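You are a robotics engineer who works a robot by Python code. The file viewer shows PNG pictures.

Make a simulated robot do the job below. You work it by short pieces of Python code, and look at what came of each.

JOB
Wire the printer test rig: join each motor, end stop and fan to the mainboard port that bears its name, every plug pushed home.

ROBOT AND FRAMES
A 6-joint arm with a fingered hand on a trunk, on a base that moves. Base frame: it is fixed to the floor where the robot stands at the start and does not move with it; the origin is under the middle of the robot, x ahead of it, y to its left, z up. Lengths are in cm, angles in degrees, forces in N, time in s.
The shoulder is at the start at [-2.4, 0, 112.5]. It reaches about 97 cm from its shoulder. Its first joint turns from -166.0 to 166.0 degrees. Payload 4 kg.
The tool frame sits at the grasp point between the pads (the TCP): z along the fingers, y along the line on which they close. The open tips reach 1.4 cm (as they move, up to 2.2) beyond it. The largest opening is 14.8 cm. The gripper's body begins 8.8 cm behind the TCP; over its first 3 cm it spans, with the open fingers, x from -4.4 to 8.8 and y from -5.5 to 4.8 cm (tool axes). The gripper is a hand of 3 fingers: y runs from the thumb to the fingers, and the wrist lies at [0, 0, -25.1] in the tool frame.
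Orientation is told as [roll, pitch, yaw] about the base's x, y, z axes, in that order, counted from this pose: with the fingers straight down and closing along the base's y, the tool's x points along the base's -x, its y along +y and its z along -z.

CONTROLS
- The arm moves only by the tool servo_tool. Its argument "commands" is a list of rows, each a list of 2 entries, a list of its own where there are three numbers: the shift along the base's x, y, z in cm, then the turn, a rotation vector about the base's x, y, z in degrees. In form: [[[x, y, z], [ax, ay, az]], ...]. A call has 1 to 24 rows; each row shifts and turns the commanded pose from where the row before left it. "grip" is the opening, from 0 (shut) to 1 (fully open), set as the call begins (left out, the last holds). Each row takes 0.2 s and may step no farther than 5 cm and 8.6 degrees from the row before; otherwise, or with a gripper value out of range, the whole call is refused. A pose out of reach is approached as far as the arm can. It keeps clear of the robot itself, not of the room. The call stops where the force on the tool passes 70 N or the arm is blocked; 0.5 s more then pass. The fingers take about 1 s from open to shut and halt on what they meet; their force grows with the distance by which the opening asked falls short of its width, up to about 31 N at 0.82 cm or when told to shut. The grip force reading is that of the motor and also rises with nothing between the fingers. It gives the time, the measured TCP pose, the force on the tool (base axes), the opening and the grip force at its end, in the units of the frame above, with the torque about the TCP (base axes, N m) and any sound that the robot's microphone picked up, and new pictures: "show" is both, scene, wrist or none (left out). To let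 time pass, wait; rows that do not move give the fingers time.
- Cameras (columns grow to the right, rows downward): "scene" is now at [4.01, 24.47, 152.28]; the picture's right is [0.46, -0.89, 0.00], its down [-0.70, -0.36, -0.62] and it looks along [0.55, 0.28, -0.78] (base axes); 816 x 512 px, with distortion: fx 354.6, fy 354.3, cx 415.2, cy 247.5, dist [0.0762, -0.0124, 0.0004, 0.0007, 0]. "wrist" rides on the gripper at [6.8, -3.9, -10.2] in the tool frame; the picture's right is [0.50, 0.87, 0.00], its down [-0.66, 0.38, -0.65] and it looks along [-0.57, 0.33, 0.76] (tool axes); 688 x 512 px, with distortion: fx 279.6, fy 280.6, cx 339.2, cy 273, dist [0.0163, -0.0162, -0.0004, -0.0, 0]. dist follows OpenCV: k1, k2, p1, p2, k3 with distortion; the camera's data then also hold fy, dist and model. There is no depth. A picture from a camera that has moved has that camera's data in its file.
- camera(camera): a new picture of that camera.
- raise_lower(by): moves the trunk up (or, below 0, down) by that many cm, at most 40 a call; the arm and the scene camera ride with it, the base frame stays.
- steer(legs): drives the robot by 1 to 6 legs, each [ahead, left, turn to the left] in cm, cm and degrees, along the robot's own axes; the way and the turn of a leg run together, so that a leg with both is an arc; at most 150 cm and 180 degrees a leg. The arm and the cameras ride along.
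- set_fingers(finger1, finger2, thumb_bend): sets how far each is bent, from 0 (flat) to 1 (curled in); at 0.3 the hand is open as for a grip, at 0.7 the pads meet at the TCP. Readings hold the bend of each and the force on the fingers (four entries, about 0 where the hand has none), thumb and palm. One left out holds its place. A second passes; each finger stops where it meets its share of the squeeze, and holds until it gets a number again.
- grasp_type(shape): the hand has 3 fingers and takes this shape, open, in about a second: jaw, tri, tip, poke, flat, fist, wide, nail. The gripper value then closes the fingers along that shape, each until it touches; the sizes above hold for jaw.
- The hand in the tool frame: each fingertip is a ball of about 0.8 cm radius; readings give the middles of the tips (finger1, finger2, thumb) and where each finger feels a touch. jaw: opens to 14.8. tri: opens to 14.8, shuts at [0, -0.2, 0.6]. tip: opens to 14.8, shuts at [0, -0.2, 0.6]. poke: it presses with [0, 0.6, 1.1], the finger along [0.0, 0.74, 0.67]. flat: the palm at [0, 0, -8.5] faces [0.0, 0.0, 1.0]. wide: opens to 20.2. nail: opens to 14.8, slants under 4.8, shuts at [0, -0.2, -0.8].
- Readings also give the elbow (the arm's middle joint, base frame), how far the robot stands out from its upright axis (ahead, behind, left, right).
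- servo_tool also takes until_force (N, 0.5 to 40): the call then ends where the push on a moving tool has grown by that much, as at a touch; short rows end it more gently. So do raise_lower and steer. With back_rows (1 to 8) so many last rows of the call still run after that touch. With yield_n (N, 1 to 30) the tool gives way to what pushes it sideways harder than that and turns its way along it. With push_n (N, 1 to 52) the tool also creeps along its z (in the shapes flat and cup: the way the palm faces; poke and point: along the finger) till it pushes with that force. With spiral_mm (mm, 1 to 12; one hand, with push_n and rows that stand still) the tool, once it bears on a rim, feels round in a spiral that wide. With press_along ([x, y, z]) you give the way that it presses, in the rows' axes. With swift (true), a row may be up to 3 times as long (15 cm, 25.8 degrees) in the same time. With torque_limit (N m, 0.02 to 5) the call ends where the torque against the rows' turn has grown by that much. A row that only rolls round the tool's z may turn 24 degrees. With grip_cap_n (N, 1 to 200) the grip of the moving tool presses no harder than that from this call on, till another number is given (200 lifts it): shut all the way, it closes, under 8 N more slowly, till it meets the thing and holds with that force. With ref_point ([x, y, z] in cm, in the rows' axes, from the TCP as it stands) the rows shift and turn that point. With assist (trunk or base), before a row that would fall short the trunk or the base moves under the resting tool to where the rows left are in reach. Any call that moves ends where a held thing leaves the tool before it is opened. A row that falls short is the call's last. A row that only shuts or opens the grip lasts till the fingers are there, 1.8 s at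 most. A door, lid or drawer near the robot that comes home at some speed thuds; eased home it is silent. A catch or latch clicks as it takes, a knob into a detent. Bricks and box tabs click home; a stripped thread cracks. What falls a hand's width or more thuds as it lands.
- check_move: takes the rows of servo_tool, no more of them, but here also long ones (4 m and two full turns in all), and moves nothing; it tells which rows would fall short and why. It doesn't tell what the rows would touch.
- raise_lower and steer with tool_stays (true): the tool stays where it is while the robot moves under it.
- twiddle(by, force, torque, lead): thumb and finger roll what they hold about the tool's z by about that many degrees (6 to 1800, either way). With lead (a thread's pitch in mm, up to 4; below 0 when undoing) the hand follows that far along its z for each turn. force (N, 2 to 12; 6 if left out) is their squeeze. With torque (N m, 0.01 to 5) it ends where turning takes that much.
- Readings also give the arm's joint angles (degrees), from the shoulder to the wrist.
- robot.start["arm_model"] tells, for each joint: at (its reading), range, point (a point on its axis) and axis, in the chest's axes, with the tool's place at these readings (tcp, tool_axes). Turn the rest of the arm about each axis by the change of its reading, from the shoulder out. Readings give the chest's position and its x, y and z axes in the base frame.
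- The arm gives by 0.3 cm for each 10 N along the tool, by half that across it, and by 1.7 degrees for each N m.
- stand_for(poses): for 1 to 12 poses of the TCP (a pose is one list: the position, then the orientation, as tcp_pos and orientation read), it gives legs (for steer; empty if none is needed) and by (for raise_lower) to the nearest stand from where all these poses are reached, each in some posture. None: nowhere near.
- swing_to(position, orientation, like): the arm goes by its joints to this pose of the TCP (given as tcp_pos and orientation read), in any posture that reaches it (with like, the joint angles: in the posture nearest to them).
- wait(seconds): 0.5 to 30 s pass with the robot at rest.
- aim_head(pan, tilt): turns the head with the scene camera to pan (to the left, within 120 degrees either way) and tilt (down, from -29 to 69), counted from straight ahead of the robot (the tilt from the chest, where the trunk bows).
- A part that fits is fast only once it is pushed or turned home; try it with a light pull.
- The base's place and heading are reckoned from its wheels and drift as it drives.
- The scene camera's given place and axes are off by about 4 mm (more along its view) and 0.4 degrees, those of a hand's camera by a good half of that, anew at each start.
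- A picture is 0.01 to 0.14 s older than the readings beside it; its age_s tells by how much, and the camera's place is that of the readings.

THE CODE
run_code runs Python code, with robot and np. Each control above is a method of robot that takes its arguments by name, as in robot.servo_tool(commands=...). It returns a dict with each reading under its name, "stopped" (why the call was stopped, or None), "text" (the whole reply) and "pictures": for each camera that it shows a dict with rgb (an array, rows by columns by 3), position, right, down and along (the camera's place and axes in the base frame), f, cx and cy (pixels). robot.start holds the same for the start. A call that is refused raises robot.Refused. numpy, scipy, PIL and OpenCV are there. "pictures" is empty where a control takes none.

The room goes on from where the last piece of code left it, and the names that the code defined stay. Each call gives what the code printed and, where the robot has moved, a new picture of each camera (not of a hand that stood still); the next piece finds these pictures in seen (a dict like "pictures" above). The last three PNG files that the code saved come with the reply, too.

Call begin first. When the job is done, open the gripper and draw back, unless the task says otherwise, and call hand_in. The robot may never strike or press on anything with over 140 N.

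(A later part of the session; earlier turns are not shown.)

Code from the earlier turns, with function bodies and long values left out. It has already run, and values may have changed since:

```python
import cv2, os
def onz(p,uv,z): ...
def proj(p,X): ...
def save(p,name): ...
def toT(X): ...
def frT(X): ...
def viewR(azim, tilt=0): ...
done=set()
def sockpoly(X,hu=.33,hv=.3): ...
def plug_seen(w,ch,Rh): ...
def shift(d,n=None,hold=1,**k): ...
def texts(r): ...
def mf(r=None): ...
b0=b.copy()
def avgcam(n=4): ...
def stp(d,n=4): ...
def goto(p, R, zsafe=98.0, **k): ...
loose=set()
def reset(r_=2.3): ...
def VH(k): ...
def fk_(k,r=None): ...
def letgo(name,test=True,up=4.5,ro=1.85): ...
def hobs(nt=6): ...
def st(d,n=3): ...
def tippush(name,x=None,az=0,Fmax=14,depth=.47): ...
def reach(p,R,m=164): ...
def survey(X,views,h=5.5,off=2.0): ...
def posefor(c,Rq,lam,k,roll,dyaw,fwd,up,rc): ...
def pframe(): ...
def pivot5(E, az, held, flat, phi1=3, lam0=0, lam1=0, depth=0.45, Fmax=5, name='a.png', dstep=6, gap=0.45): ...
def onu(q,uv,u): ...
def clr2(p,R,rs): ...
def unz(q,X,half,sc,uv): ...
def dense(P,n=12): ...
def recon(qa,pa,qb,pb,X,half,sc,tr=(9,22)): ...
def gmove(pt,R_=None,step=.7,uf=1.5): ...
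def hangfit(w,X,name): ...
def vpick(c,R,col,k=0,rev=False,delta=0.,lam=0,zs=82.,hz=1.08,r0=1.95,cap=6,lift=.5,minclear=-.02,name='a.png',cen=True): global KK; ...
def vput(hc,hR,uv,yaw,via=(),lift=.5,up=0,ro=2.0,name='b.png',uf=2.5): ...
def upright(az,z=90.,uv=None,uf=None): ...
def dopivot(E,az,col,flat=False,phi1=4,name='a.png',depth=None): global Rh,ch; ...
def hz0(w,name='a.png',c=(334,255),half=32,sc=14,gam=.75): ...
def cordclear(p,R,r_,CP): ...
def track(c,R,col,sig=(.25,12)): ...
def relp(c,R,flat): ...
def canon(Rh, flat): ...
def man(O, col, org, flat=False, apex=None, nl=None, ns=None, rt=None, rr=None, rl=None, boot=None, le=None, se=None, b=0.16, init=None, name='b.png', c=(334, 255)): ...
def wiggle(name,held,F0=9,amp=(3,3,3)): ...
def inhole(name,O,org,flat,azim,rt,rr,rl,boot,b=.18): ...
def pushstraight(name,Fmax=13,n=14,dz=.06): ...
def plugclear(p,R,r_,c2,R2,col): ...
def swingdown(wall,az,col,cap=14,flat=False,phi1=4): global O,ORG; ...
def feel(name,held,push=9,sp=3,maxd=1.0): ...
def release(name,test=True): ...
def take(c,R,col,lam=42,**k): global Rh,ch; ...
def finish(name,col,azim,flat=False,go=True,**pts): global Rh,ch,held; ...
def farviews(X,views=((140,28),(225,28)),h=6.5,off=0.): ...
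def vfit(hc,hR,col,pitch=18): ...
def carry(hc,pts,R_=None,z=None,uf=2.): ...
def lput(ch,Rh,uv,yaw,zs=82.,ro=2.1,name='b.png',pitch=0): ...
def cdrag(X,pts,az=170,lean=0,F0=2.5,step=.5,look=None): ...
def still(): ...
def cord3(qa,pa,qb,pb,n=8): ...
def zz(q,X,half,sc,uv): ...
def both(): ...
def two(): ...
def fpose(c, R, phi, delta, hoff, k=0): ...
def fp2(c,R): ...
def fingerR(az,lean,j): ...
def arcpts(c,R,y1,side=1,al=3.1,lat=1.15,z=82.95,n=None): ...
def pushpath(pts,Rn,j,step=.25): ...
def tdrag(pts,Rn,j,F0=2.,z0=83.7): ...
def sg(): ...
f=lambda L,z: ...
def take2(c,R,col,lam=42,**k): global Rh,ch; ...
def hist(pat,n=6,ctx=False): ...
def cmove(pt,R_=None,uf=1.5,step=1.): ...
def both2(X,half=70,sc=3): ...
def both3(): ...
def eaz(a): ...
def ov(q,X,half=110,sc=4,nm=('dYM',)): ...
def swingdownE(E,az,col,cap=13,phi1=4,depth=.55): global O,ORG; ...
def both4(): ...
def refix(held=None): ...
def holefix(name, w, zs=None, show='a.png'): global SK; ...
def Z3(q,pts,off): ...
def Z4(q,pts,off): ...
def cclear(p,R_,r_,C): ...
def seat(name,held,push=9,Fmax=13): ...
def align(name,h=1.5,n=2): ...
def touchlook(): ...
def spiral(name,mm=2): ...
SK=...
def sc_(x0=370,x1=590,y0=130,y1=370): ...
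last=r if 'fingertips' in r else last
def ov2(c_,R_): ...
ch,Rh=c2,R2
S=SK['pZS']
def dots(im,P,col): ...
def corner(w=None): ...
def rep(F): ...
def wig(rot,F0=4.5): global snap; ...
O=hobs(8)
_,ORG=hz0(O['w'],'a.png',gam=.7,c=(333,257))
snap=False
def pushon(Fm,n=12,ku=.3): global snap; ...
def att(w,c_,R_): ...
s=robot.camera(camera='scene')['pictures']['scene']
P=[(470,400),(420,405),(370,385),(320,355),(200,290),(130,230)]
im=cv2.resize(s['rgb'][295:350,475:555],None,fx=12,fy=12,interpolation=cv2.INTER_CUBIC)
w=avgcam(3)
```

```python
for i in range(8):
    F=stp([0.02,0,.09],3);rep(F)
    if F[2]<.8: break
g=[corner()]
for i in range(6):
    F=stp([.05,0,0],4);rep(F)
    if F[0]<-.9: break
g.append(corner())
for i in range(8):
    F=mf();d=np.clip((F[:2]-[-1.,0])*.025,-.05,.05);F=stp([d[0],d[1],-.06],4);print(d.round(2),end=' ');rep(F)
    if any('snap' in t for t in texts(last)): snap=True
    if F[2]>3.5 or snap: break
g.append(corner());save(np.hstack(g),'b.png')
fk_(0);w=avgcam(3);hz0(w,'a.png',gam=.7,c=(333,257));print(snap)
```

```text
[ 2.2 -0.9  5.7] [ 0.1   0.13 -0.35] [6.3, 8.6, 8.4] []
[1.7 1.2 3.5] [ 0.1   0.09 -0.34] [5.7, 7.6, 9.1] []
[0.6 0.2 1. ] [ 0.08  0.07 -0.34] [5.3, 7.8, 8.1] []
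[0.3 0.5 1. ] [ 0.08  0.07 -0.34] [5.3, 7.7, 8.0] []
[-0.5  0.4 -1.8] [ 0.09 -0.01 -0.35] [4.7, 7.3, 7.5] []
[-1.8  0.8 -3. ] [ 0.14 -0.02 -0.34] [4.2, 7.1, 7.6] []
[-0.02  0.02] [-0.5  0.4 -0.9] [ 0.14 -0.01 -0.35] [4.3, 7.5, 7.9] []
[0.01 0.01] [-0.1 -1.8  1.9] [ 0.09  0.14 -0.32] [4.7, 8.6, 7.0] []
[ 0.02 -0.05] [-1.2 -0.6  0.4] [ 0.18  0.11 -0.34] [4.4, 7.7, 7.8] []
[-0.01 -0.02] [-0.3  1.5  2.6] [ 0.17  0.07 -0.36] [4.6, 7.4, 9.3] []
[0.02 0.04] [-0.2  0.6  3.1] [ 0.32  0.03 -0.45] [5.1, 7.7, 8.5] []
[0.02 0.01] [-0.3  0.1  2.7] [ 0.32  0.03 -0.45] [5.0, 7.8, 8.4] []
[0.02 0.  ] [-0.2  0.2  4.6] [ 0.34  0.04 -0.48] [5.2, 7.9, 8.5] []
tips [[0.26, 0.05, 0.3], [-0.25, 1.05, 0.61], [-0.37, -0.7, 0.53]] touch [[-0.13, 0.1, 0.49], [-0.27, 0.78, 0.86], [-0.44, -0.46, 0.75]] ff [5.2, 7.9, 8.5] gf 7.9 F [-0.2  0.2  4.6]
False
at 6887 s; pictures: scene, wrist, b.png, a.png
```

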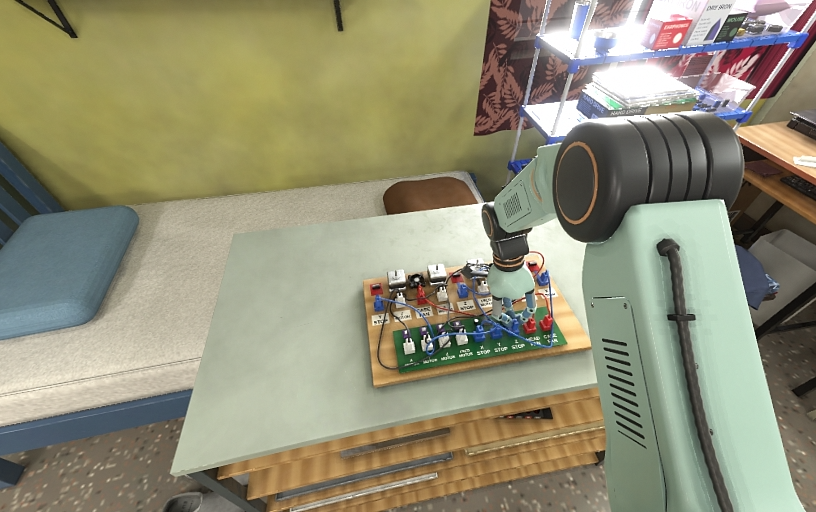

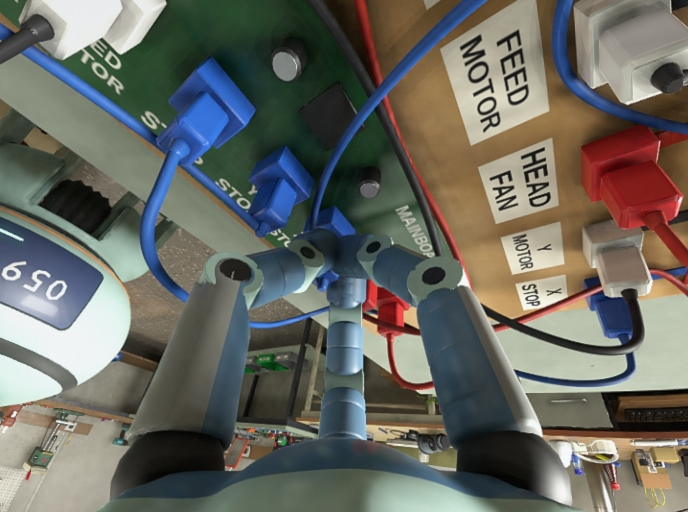

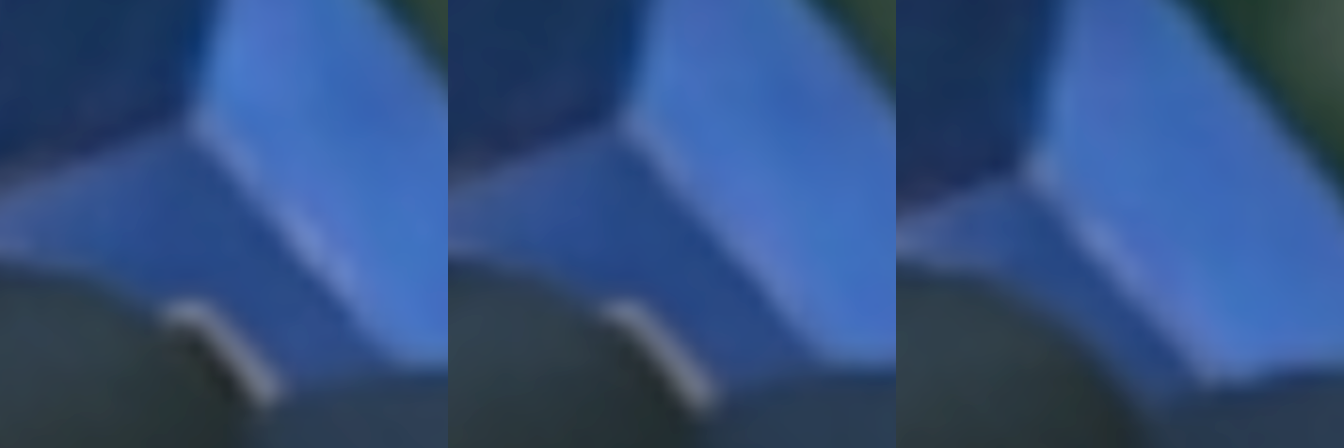

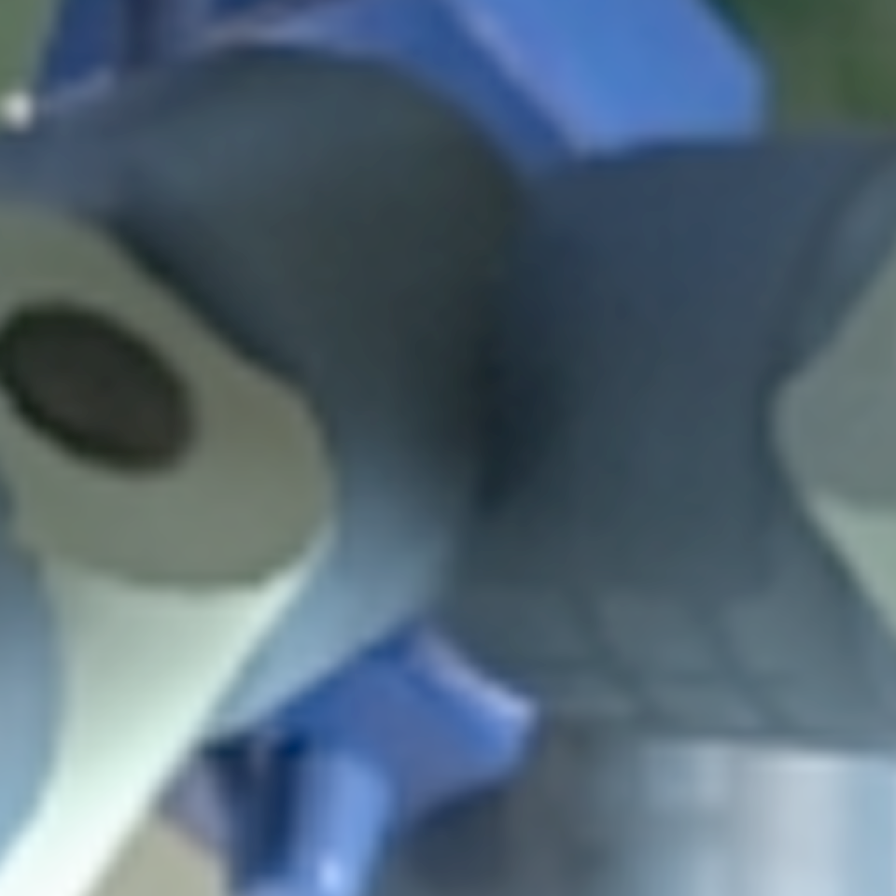

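```python
rep(stp([-.07,0,0],3));rep(stp([-.05,0,0],3))
pushon(9.,n=8,ku=.2)
fk_(0);w=avgcam(3);hz0(w,'a.png',gam=.7,c=(333,257));print(snap)
```

```text
[1.  0.6 5.3] [ 0.31  0.05 -0.48] [5.4, 8.2, 8.6] []
[ 1.3 -0.4  5.4] [ 0.29  0.05 -0.43] [5.4, 8.3, 8.5] []
[ 0.01 -0.01] [1.2 0.2 5.4] [ 0.29  0.05 -0.43] [5.5, 8.3, 8.4] []
[0. 0.] [ 1.6 -0.1  7.3] [ 0.29  0.06 -0.46] [5.9, 8.5, 8.8] []
[ 0. -0.] [ 1.6 -0.4  7.7] [ 0.22  0.12 -0.5 ] [6.3, 8.7, 8.9] []
[ 0.   -0.01] [ 1.6 -0.   8. ] [ 0.22  0.11 -0.5 ] [6.2, 8.8, 8.9] []
[ 0. -0.] [2.5 0.2 9.7] [ 0.18  0.13 -0.54] [6.7, 9.0, 9.0] []
tips [[0.29, 0.03, 0.21], [-0.08, 1.0, 0.63], [-0.35, -0.58, 0.53]] touch [[-0.18, 0.1, 0.52], [-0.3, 0.67, 0.84], [-0.45, -0.42, 0.68]] ff [6.7, 9.0, 9.0] gf 8.4 F [2.5 0.2 9.7]
False
at 6894 s; pictures: scene, wrist, a.png
```

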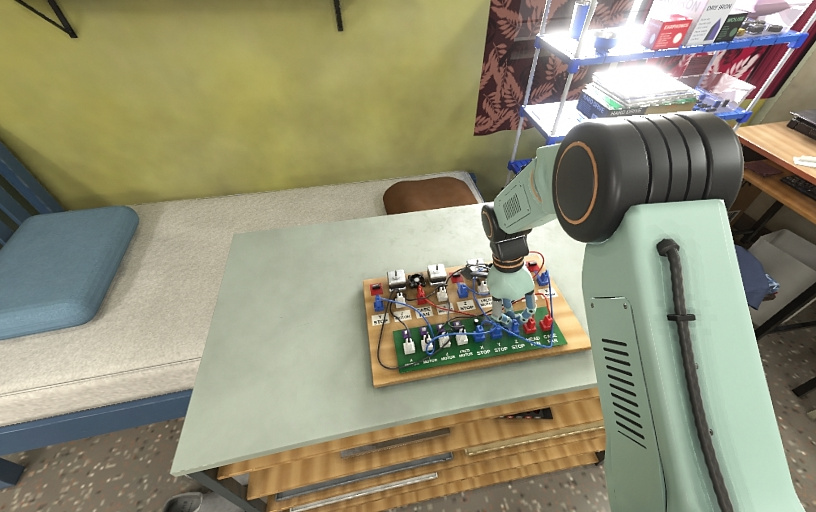

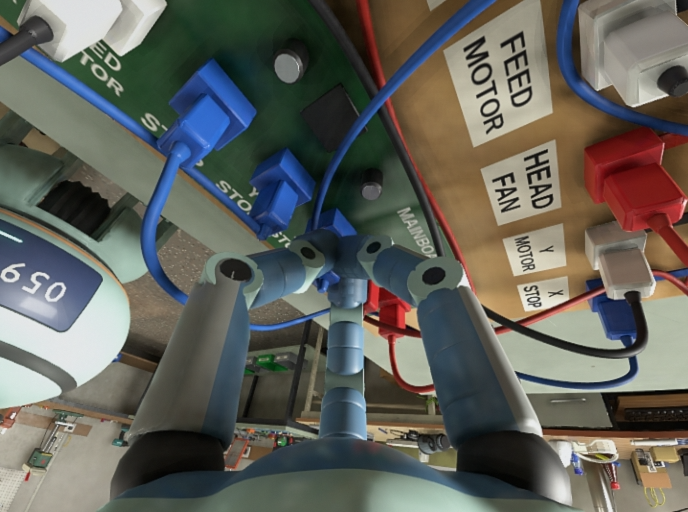

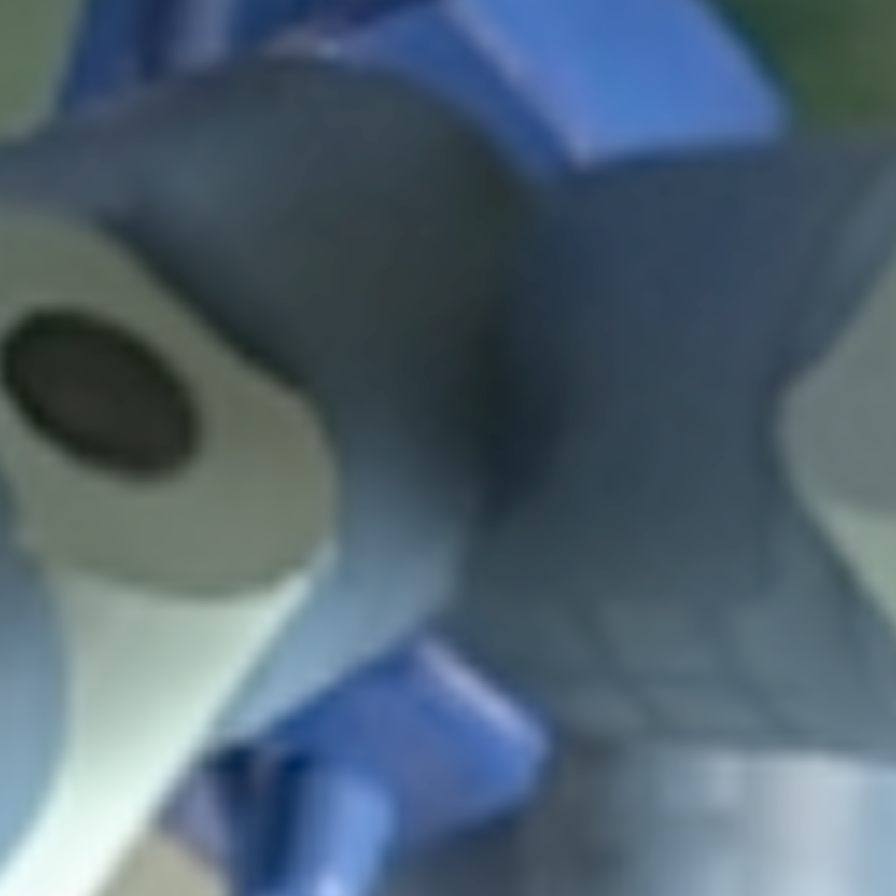

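```python
rep(stp([0,0,.15],3))
O=hobs(6);w=O['w'];im,ORG2=hz0(w,'a.png',gam=.7,c=(328,279),half=18,sc=24)
im,(x0,y0,sc)=hz0(w,None,c=(335,222),half=26,sc=14,gam=.8)
for z in (0,-1.6):
    for q in proj(w,sockpoly(frT(S+[0,0,z]),.965,.965)): cv2.circle(im,tuple(np.round((q-[x0-.5,y0-.5])*sc-.5).astype(int).tolist()),4,(255,0,0),-1)
save(im,'b.png');print(ORG2,(x0,y0,sc),(O['TT']@VH(0)).round(2).tolist())
```

```text
[ 2.4 -0.3  5.8] [ 0.17  0.18 -0.5 ] [6.4, 8.4, 8.0] []
(310, 261, 24) (309, 196, 14) [[-0.17, 0.1, 0.51], [-0.27, 0.74, 0.9], [-0.34, -0.4, 0.72]]
at 6896 s; pictures: scene, wrist, a.png, b.png
```

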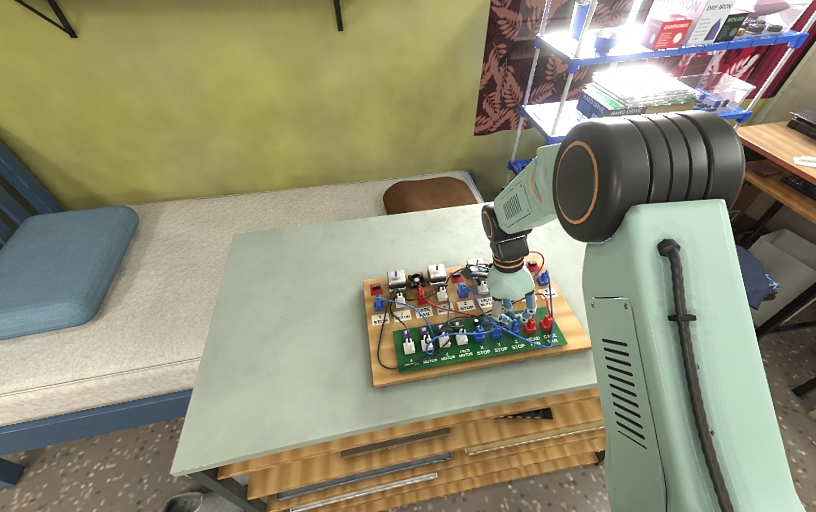

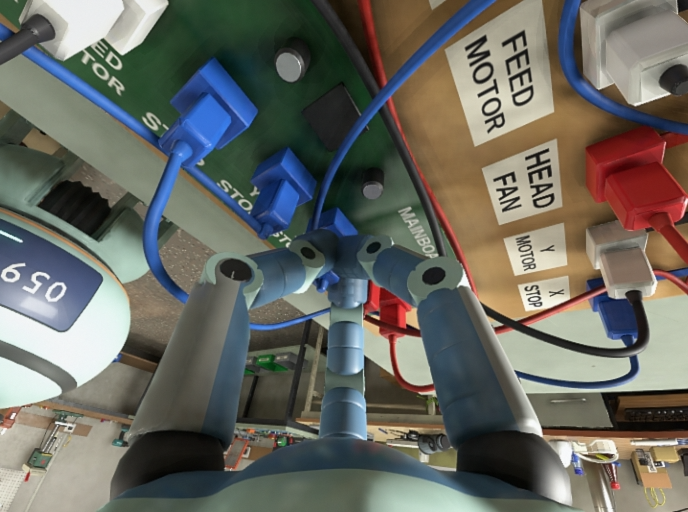

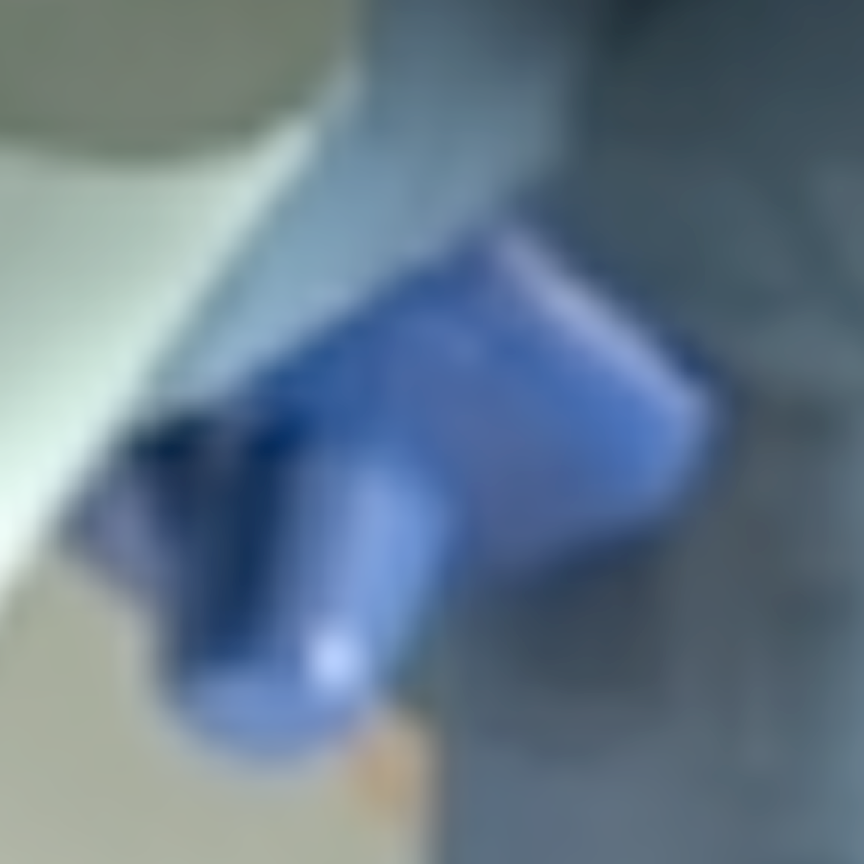

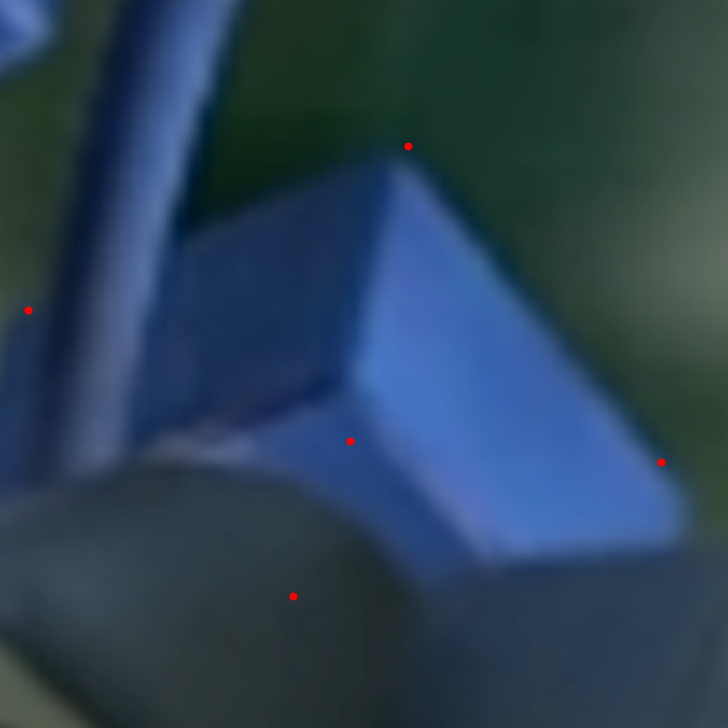

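```python
for rot in ([3,0,0],[0,-3,0],[-3,0,0],[0,3,0],[0,0,-3]):
    if not snap: wig(rot,7.5)
fk_(0);w=avgcam(3);hz0(w,'a.png',gam=.7,c=(333,250),half=46,sc=10);print(snap)
```

```text
[3, 0, 0] -0.07 [1.4 1.  7.2] [ 0.22  0.15 -0.57] [6.1, 7.8, 9.5] []
[0, -3, 0] -0.01 [1.4 1.7 5. ] [ 0.27  0.09 -0.7 ] [5.7, 7.3, 9.9] []
[-3, 0, 0] -0.08 [1.7 1.7 6. ] [ 0.29  0.07 -0.69] [5.6, 7.7, 9.8] []
[0, 3, 0] -0.05 [2.4 1.3 6.8] [ 0.34  0.12 -0.73] [5.5, 7.9, 9.9] []
[0, 0, -3] -0.02 [0.9 0.6 6. ] [ 0.38  0.14 -0.8 ] [5.6, 8.0, 8.8] []
tips [[0.18, -0.01, 0.19], [-0.08, 1.0, 0.63], [-0.35, -0.58, 0.53]] touch [[-0.12, 0.08, 0.47], [-0.28, 0.81, 0.74], [-0.39, -0.42, 0.72]] ff [5.6, 8.0, 8.8] gf 7.6 F [0.9 0.6 6. ]
False
at 6901 s; pictures: scene, wrist, a.png
```

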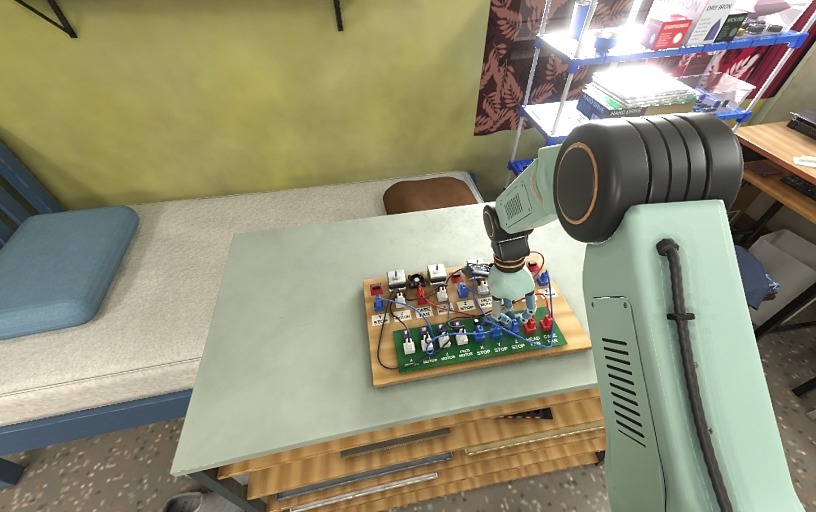

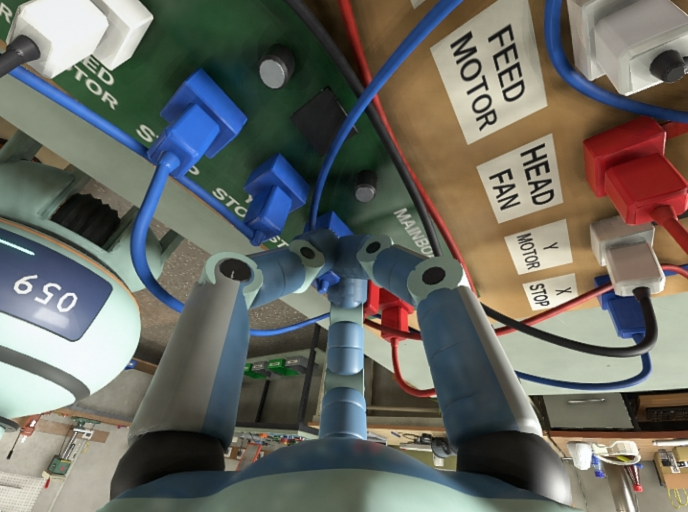

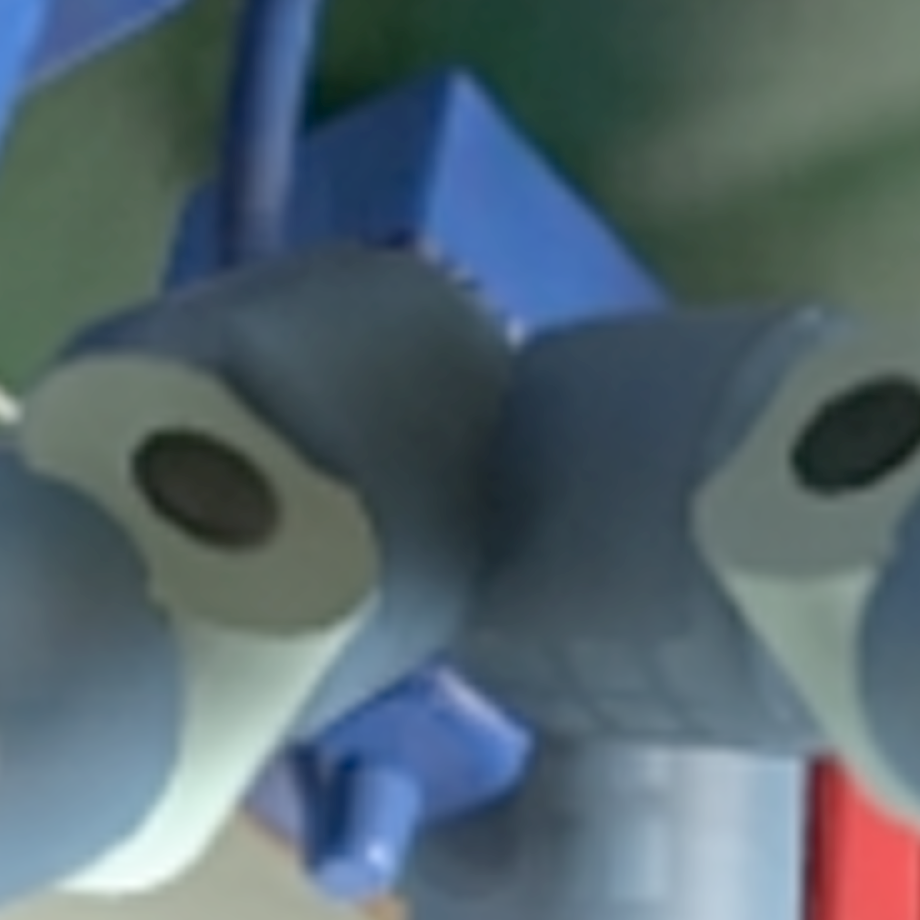

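```python
for i in range(7):
    F=mf();F=stp([-.07,np.clip(F[1]*.015,-.03,.03),np.clip((F[2]-7)/30,-.06,.06)],3);rep(F)
    if any('snap' in t for t in texts(last)): snap=True
    if snap or F[0]>5: break
fk_(0);w=avgcam(3);hz0(w,'a.png',gam=.7,c=(333,250),half=46,sc=10);print(snap)
```

```text
[ 2.1 -0.5  7.1] [ 0.32  0.16 -0.8 ] [6.0, 8.2, 8.2] []
[ 2.5 -0.5  6.8] [ 0.29  0.14 -0.76] [6.3, 8.3, 7.9] []
[3.  0.6 6.6] [ 0.23  0.11 -0.78] [6.1, 7.8, 9.0] []
[ 4.3 -0.9  7. ] [ 0.09  0.12 -0.82] [7.2, 8.0, 7.9] []
[3.6 0.7 7.4] [ 0.13  0.15 -0.89] [6.6, 7.6, 9.2] ['heard: snap']
tips [[0.19, 0.07, 0.2], [-0.12, 1.11, 0.44], [-0.35, -0.58, 0.53]] touch [[-0.17, 0.08, 0.59], [-0.13, 0.77, 0.95], [-0.4, -0.28, 0.82]] ff [6.6, 7.6, 9.2] gf 8.2 F [3.6 0.7 7.4]
True
at 6905 s; pictures: scene, wrist, a.png
```

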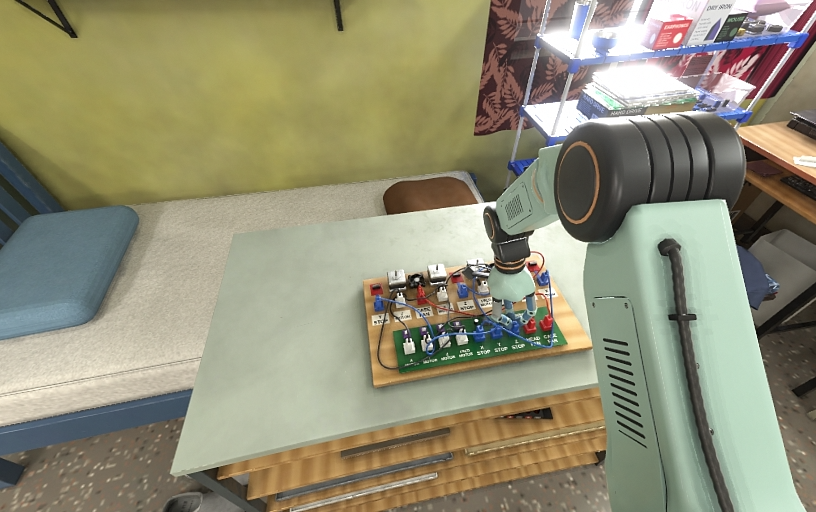

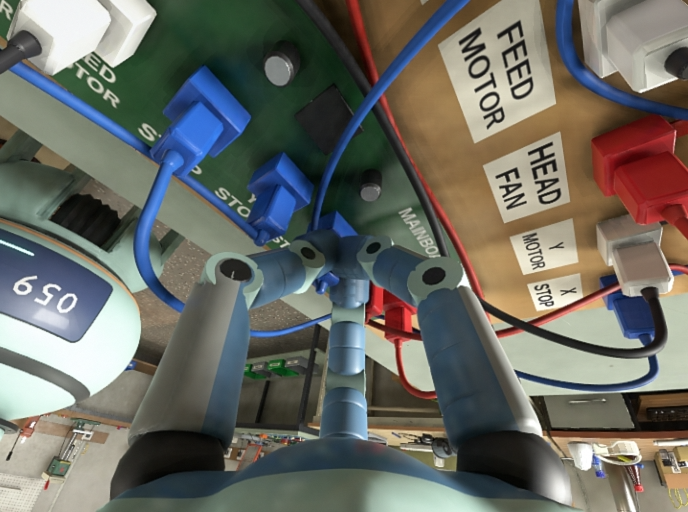

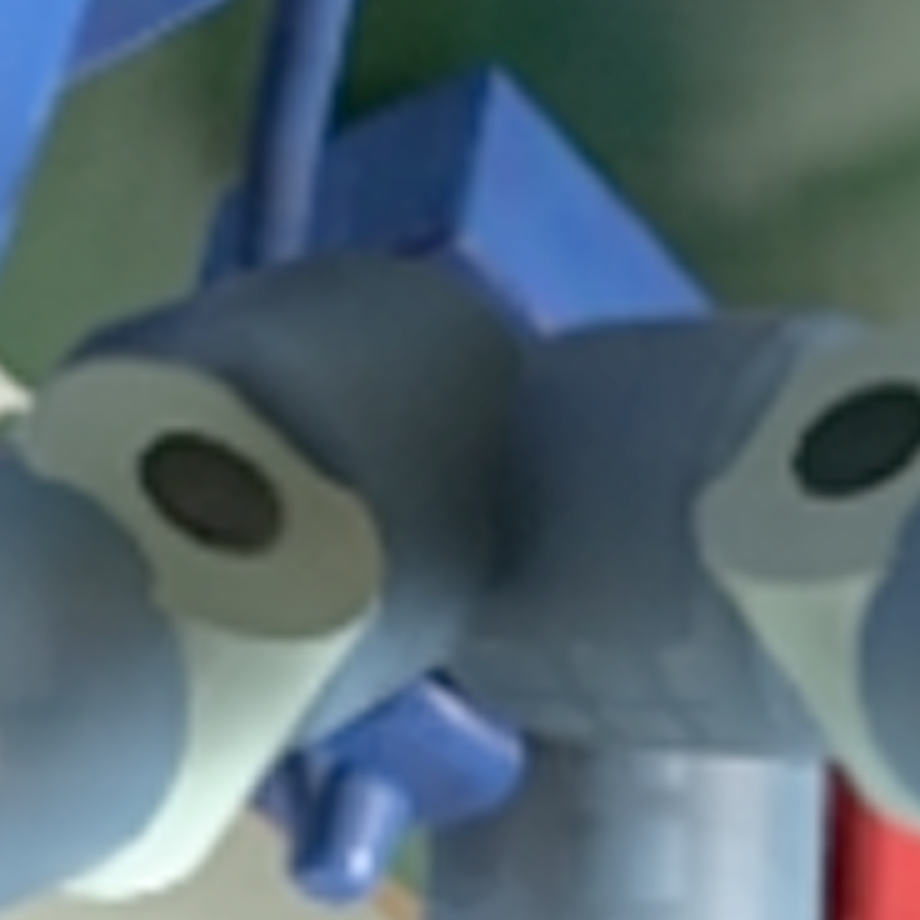

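```python
rep(stp([.08,0,.03],3))
ok=letgo('pZS',ro=1.5);print(ok)
r=shift([0,0,3],until_force=2.,hold=3);print(r['stopped'],mf().round(1))
s=robot.camera(camera='scene')['pictures']['scene'];save(cv2.resize(s['rgb'][240:370,440:590],None,fx=6,fy=6,interpolation=cv2.INTER_CUBIC),'a.png')
```

```text
[2.1 1.6 4.5] [ 0.14  0.13 -0.88] [5.9, 7.3, 9.3] []
push [1.9 1.4 6.6] []
pull [ 0.2 -0.2 -1.8] []
tips [[1.52, 0.07, 0.58], [-0.78, 1.18, 0.55], [-0.73, -1.4, 0.64]] touch [] ff [0.0, 0.1, 0.1] gf 0.0 F [ 1.2 -1.3  0.8]
up None [0.0, 0.0, 0.1, 0.0, 0.1, 0.0]
True
None [-0.2 -0.   0.3]
at 6918 s; pictures: scene, wrist, a.png
```

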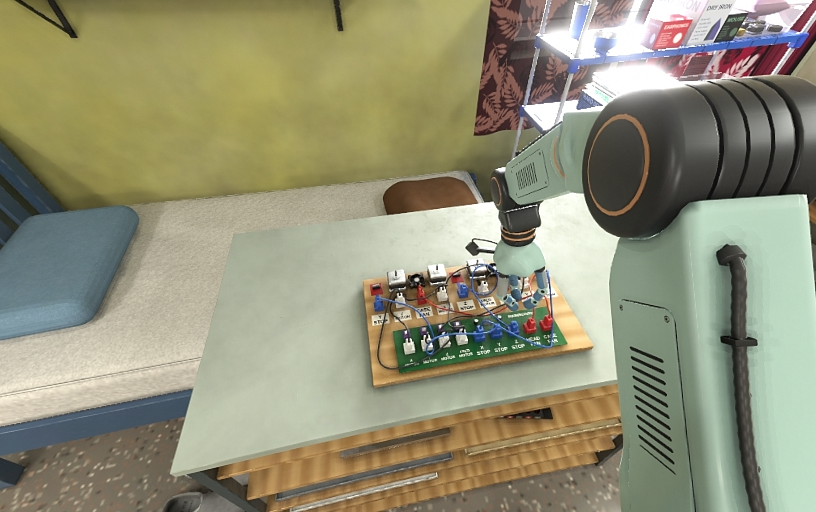

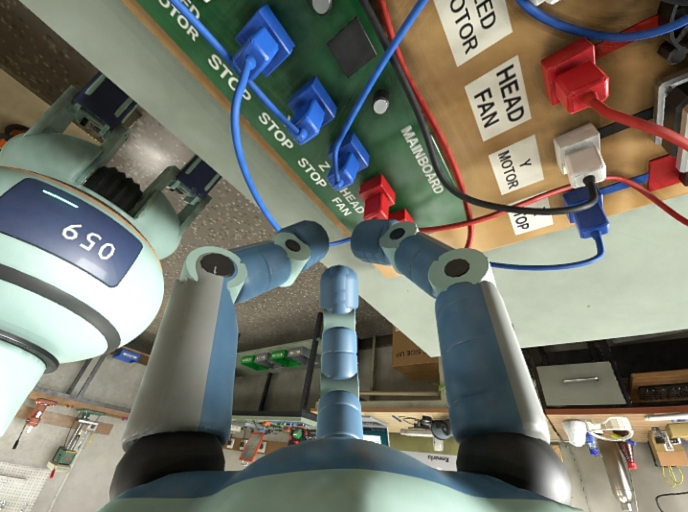

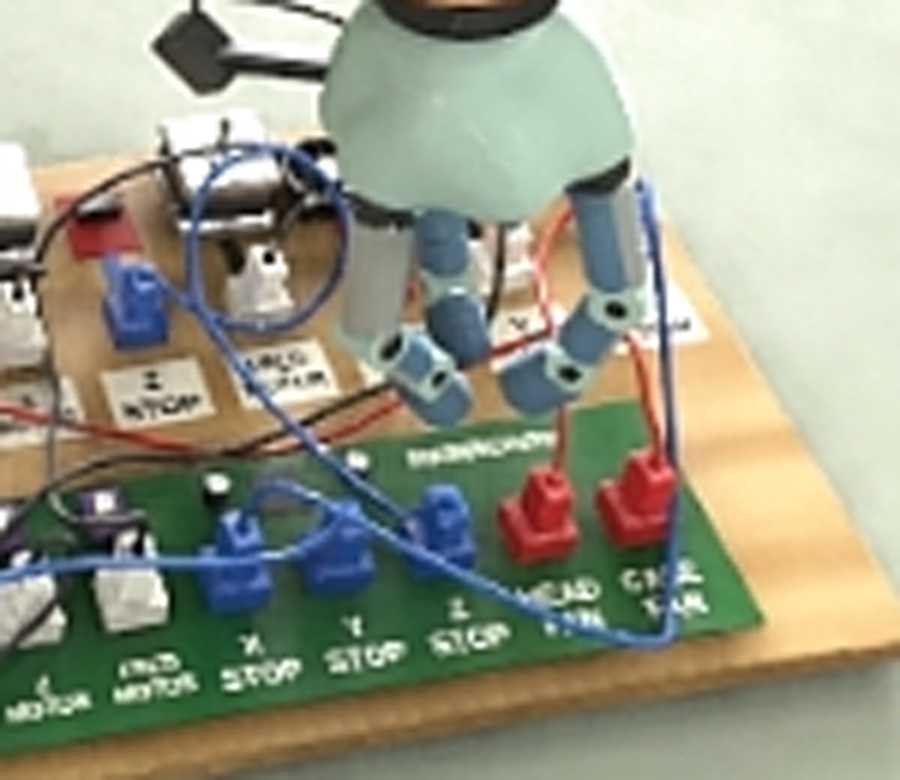

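```python
shift([0,0,10],until_force=2.5);reset(3.5);print(sorted(done),len(done),loose)
print({k:v.round(1).tolist() for k,v in SK.items()})
```

```text
['dCF', 'dFM', 'dHF', 'dXM', 'dXS', 'dYM', 'dYS', 'dZM', 'dZS', 'pCF', 'pFM', 'pHF', 'pXM', 'pXS', 'pYM', 'pYS', 'pZM', 'pZS'] 18 set()
{'pXM': [53.0, 36.6, 85.7], 'pYM': [53.0, 32.7, 85.7], 'pZM': [53.0, 28.8, 85.7], 'pFM': [53.0, 24.9, 85.7], 'pXS': [53.0, 21.0, 85.7], 'pYS': [53.0, 17.1, 85.7], 'pZS': [53.0, 13.2, 85.7], 'pHF': [53.0, 9.3, 85.7], 'pCF': [53.0, 5.4, 85.7], 'dYS': [65.5, 41.8, 85.1], 'dZM': [65.5, 36.6, 85.1], 'dCF': [65.5, 31.4, 85.1], 'dXM': [65.5, 26.2, 85.1], 'dZS': [65.5, 21.0, 85.1], 'dFM': [65.5, 15.8, 85.1], 'dHF': [65.5, 10.6, 85.1], 'dYM': [65.5, 5.4, 85.1], 'dXS': [65.5, 0.2, 85.1]}
at 6926 s; pictures: scene, wrist
```

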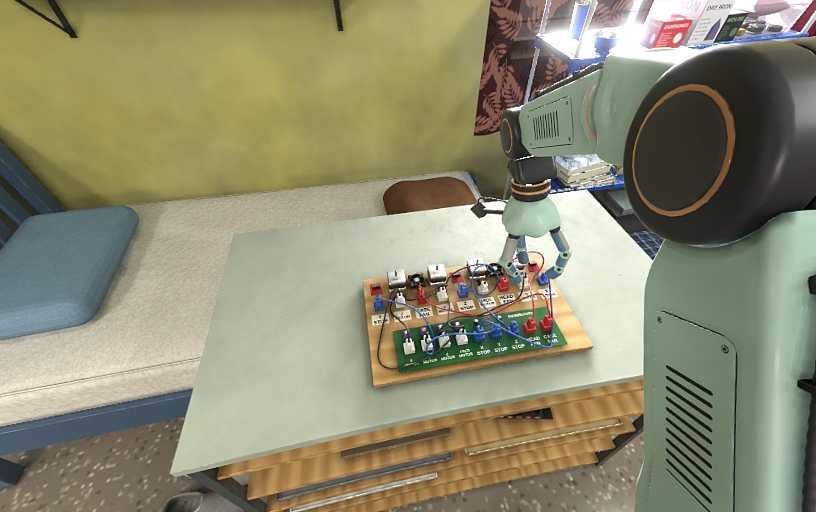

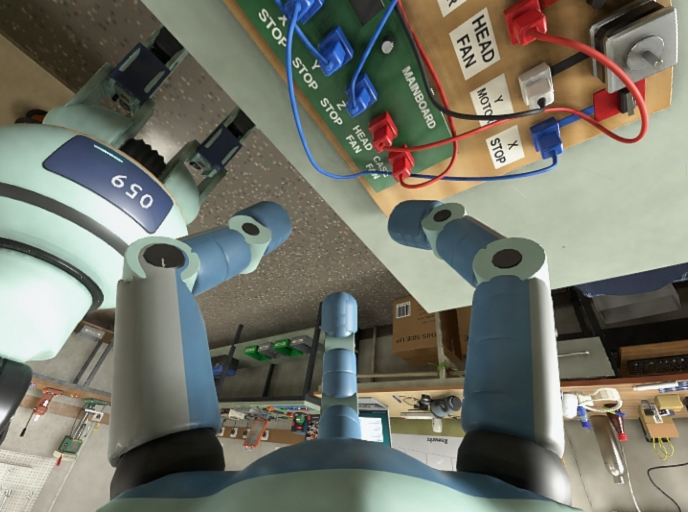

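```python
Rv=viewR(180,-8);ims=[];W=[]
for v in (11,22,33):
    p_=frT([55,v,106]);print(reach(p_,Rv));goto(p_,Rv,zsafe=108);W.append(avgcam(3))
for i,(w,v) in enumerate(zip(W,(11,22,33))):
    save(cv2.resize(w['rgb'][::-1,::-1][512-260:,40:650],None,fx=2.3,fy=2.3,interpolation=cv2.INTER_CUBIC),'abc'[i]+'.png')
```

```text
True
True
True
at 6932 s; pictures: scene, wrist, a.png, b.png, c.png
```

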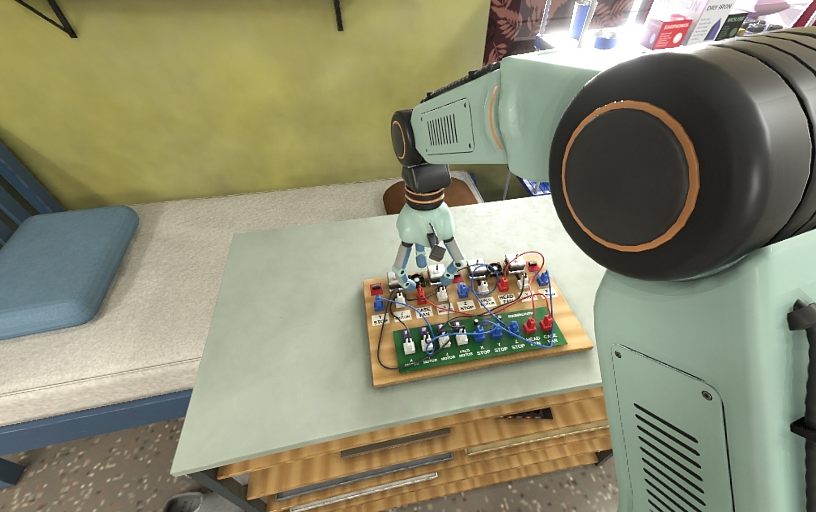

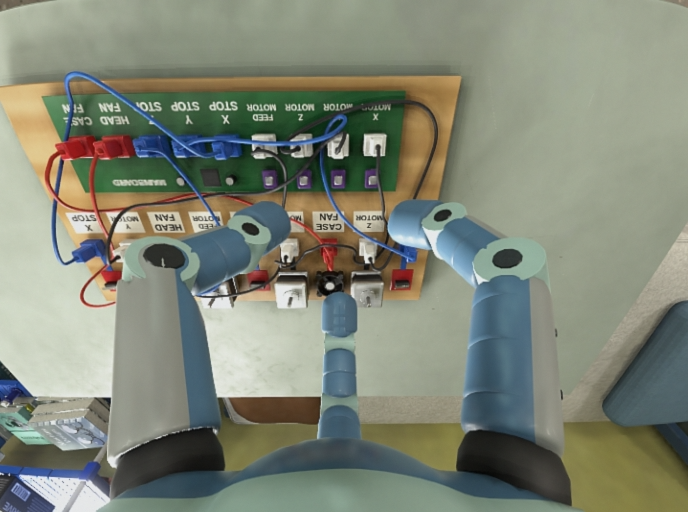

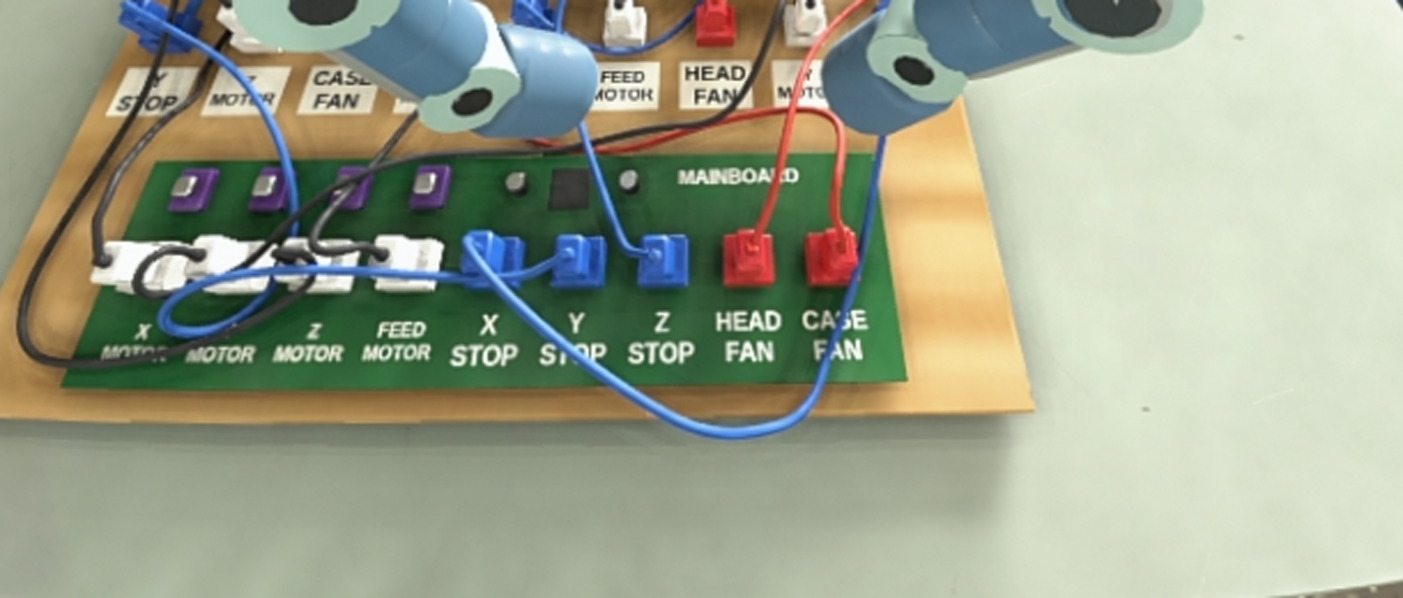

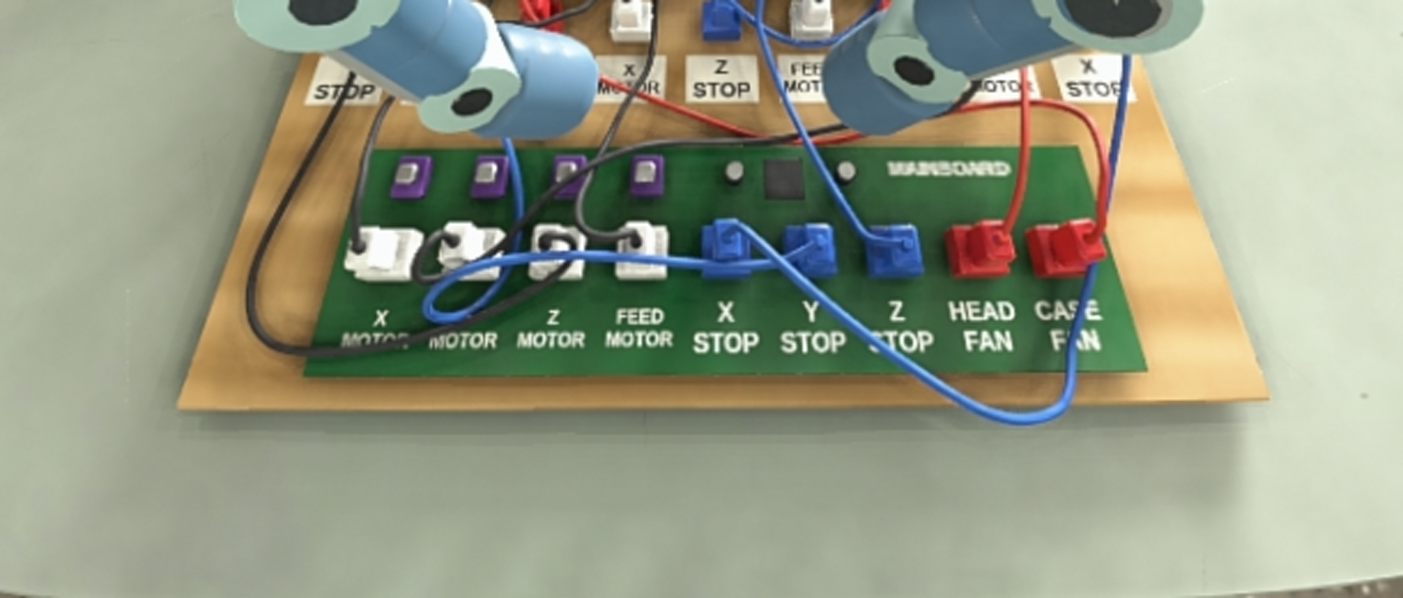

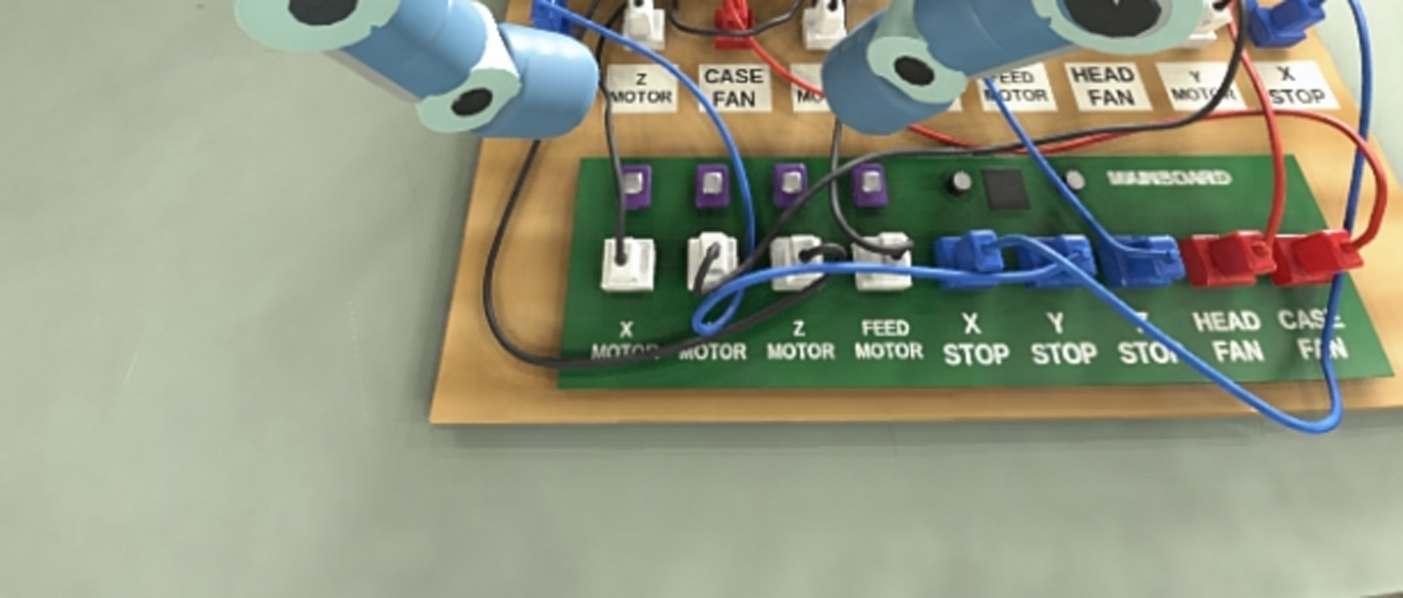

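```python
W2=[]
for v in (34,22,10):
    p_=frT([68,v,106]);Rv=viewR(180,-2);print(reach(p_,Rv));goto(p_,Rv,zsafe=108);W2.append(avgcam(3))
for i,w in enumerate(W2):
    save(cv2.resize(w['rgb'][::-1,::-1][512-240:,100:600],None,fx=2.9,fy=2.9,interpolation=cv2.INTER_CUBIC),'abc'[i]+'.png')
```

```text
True
True
True
at 6936 s; pictures: scene, wrist, a.png, b.png, c.png
```

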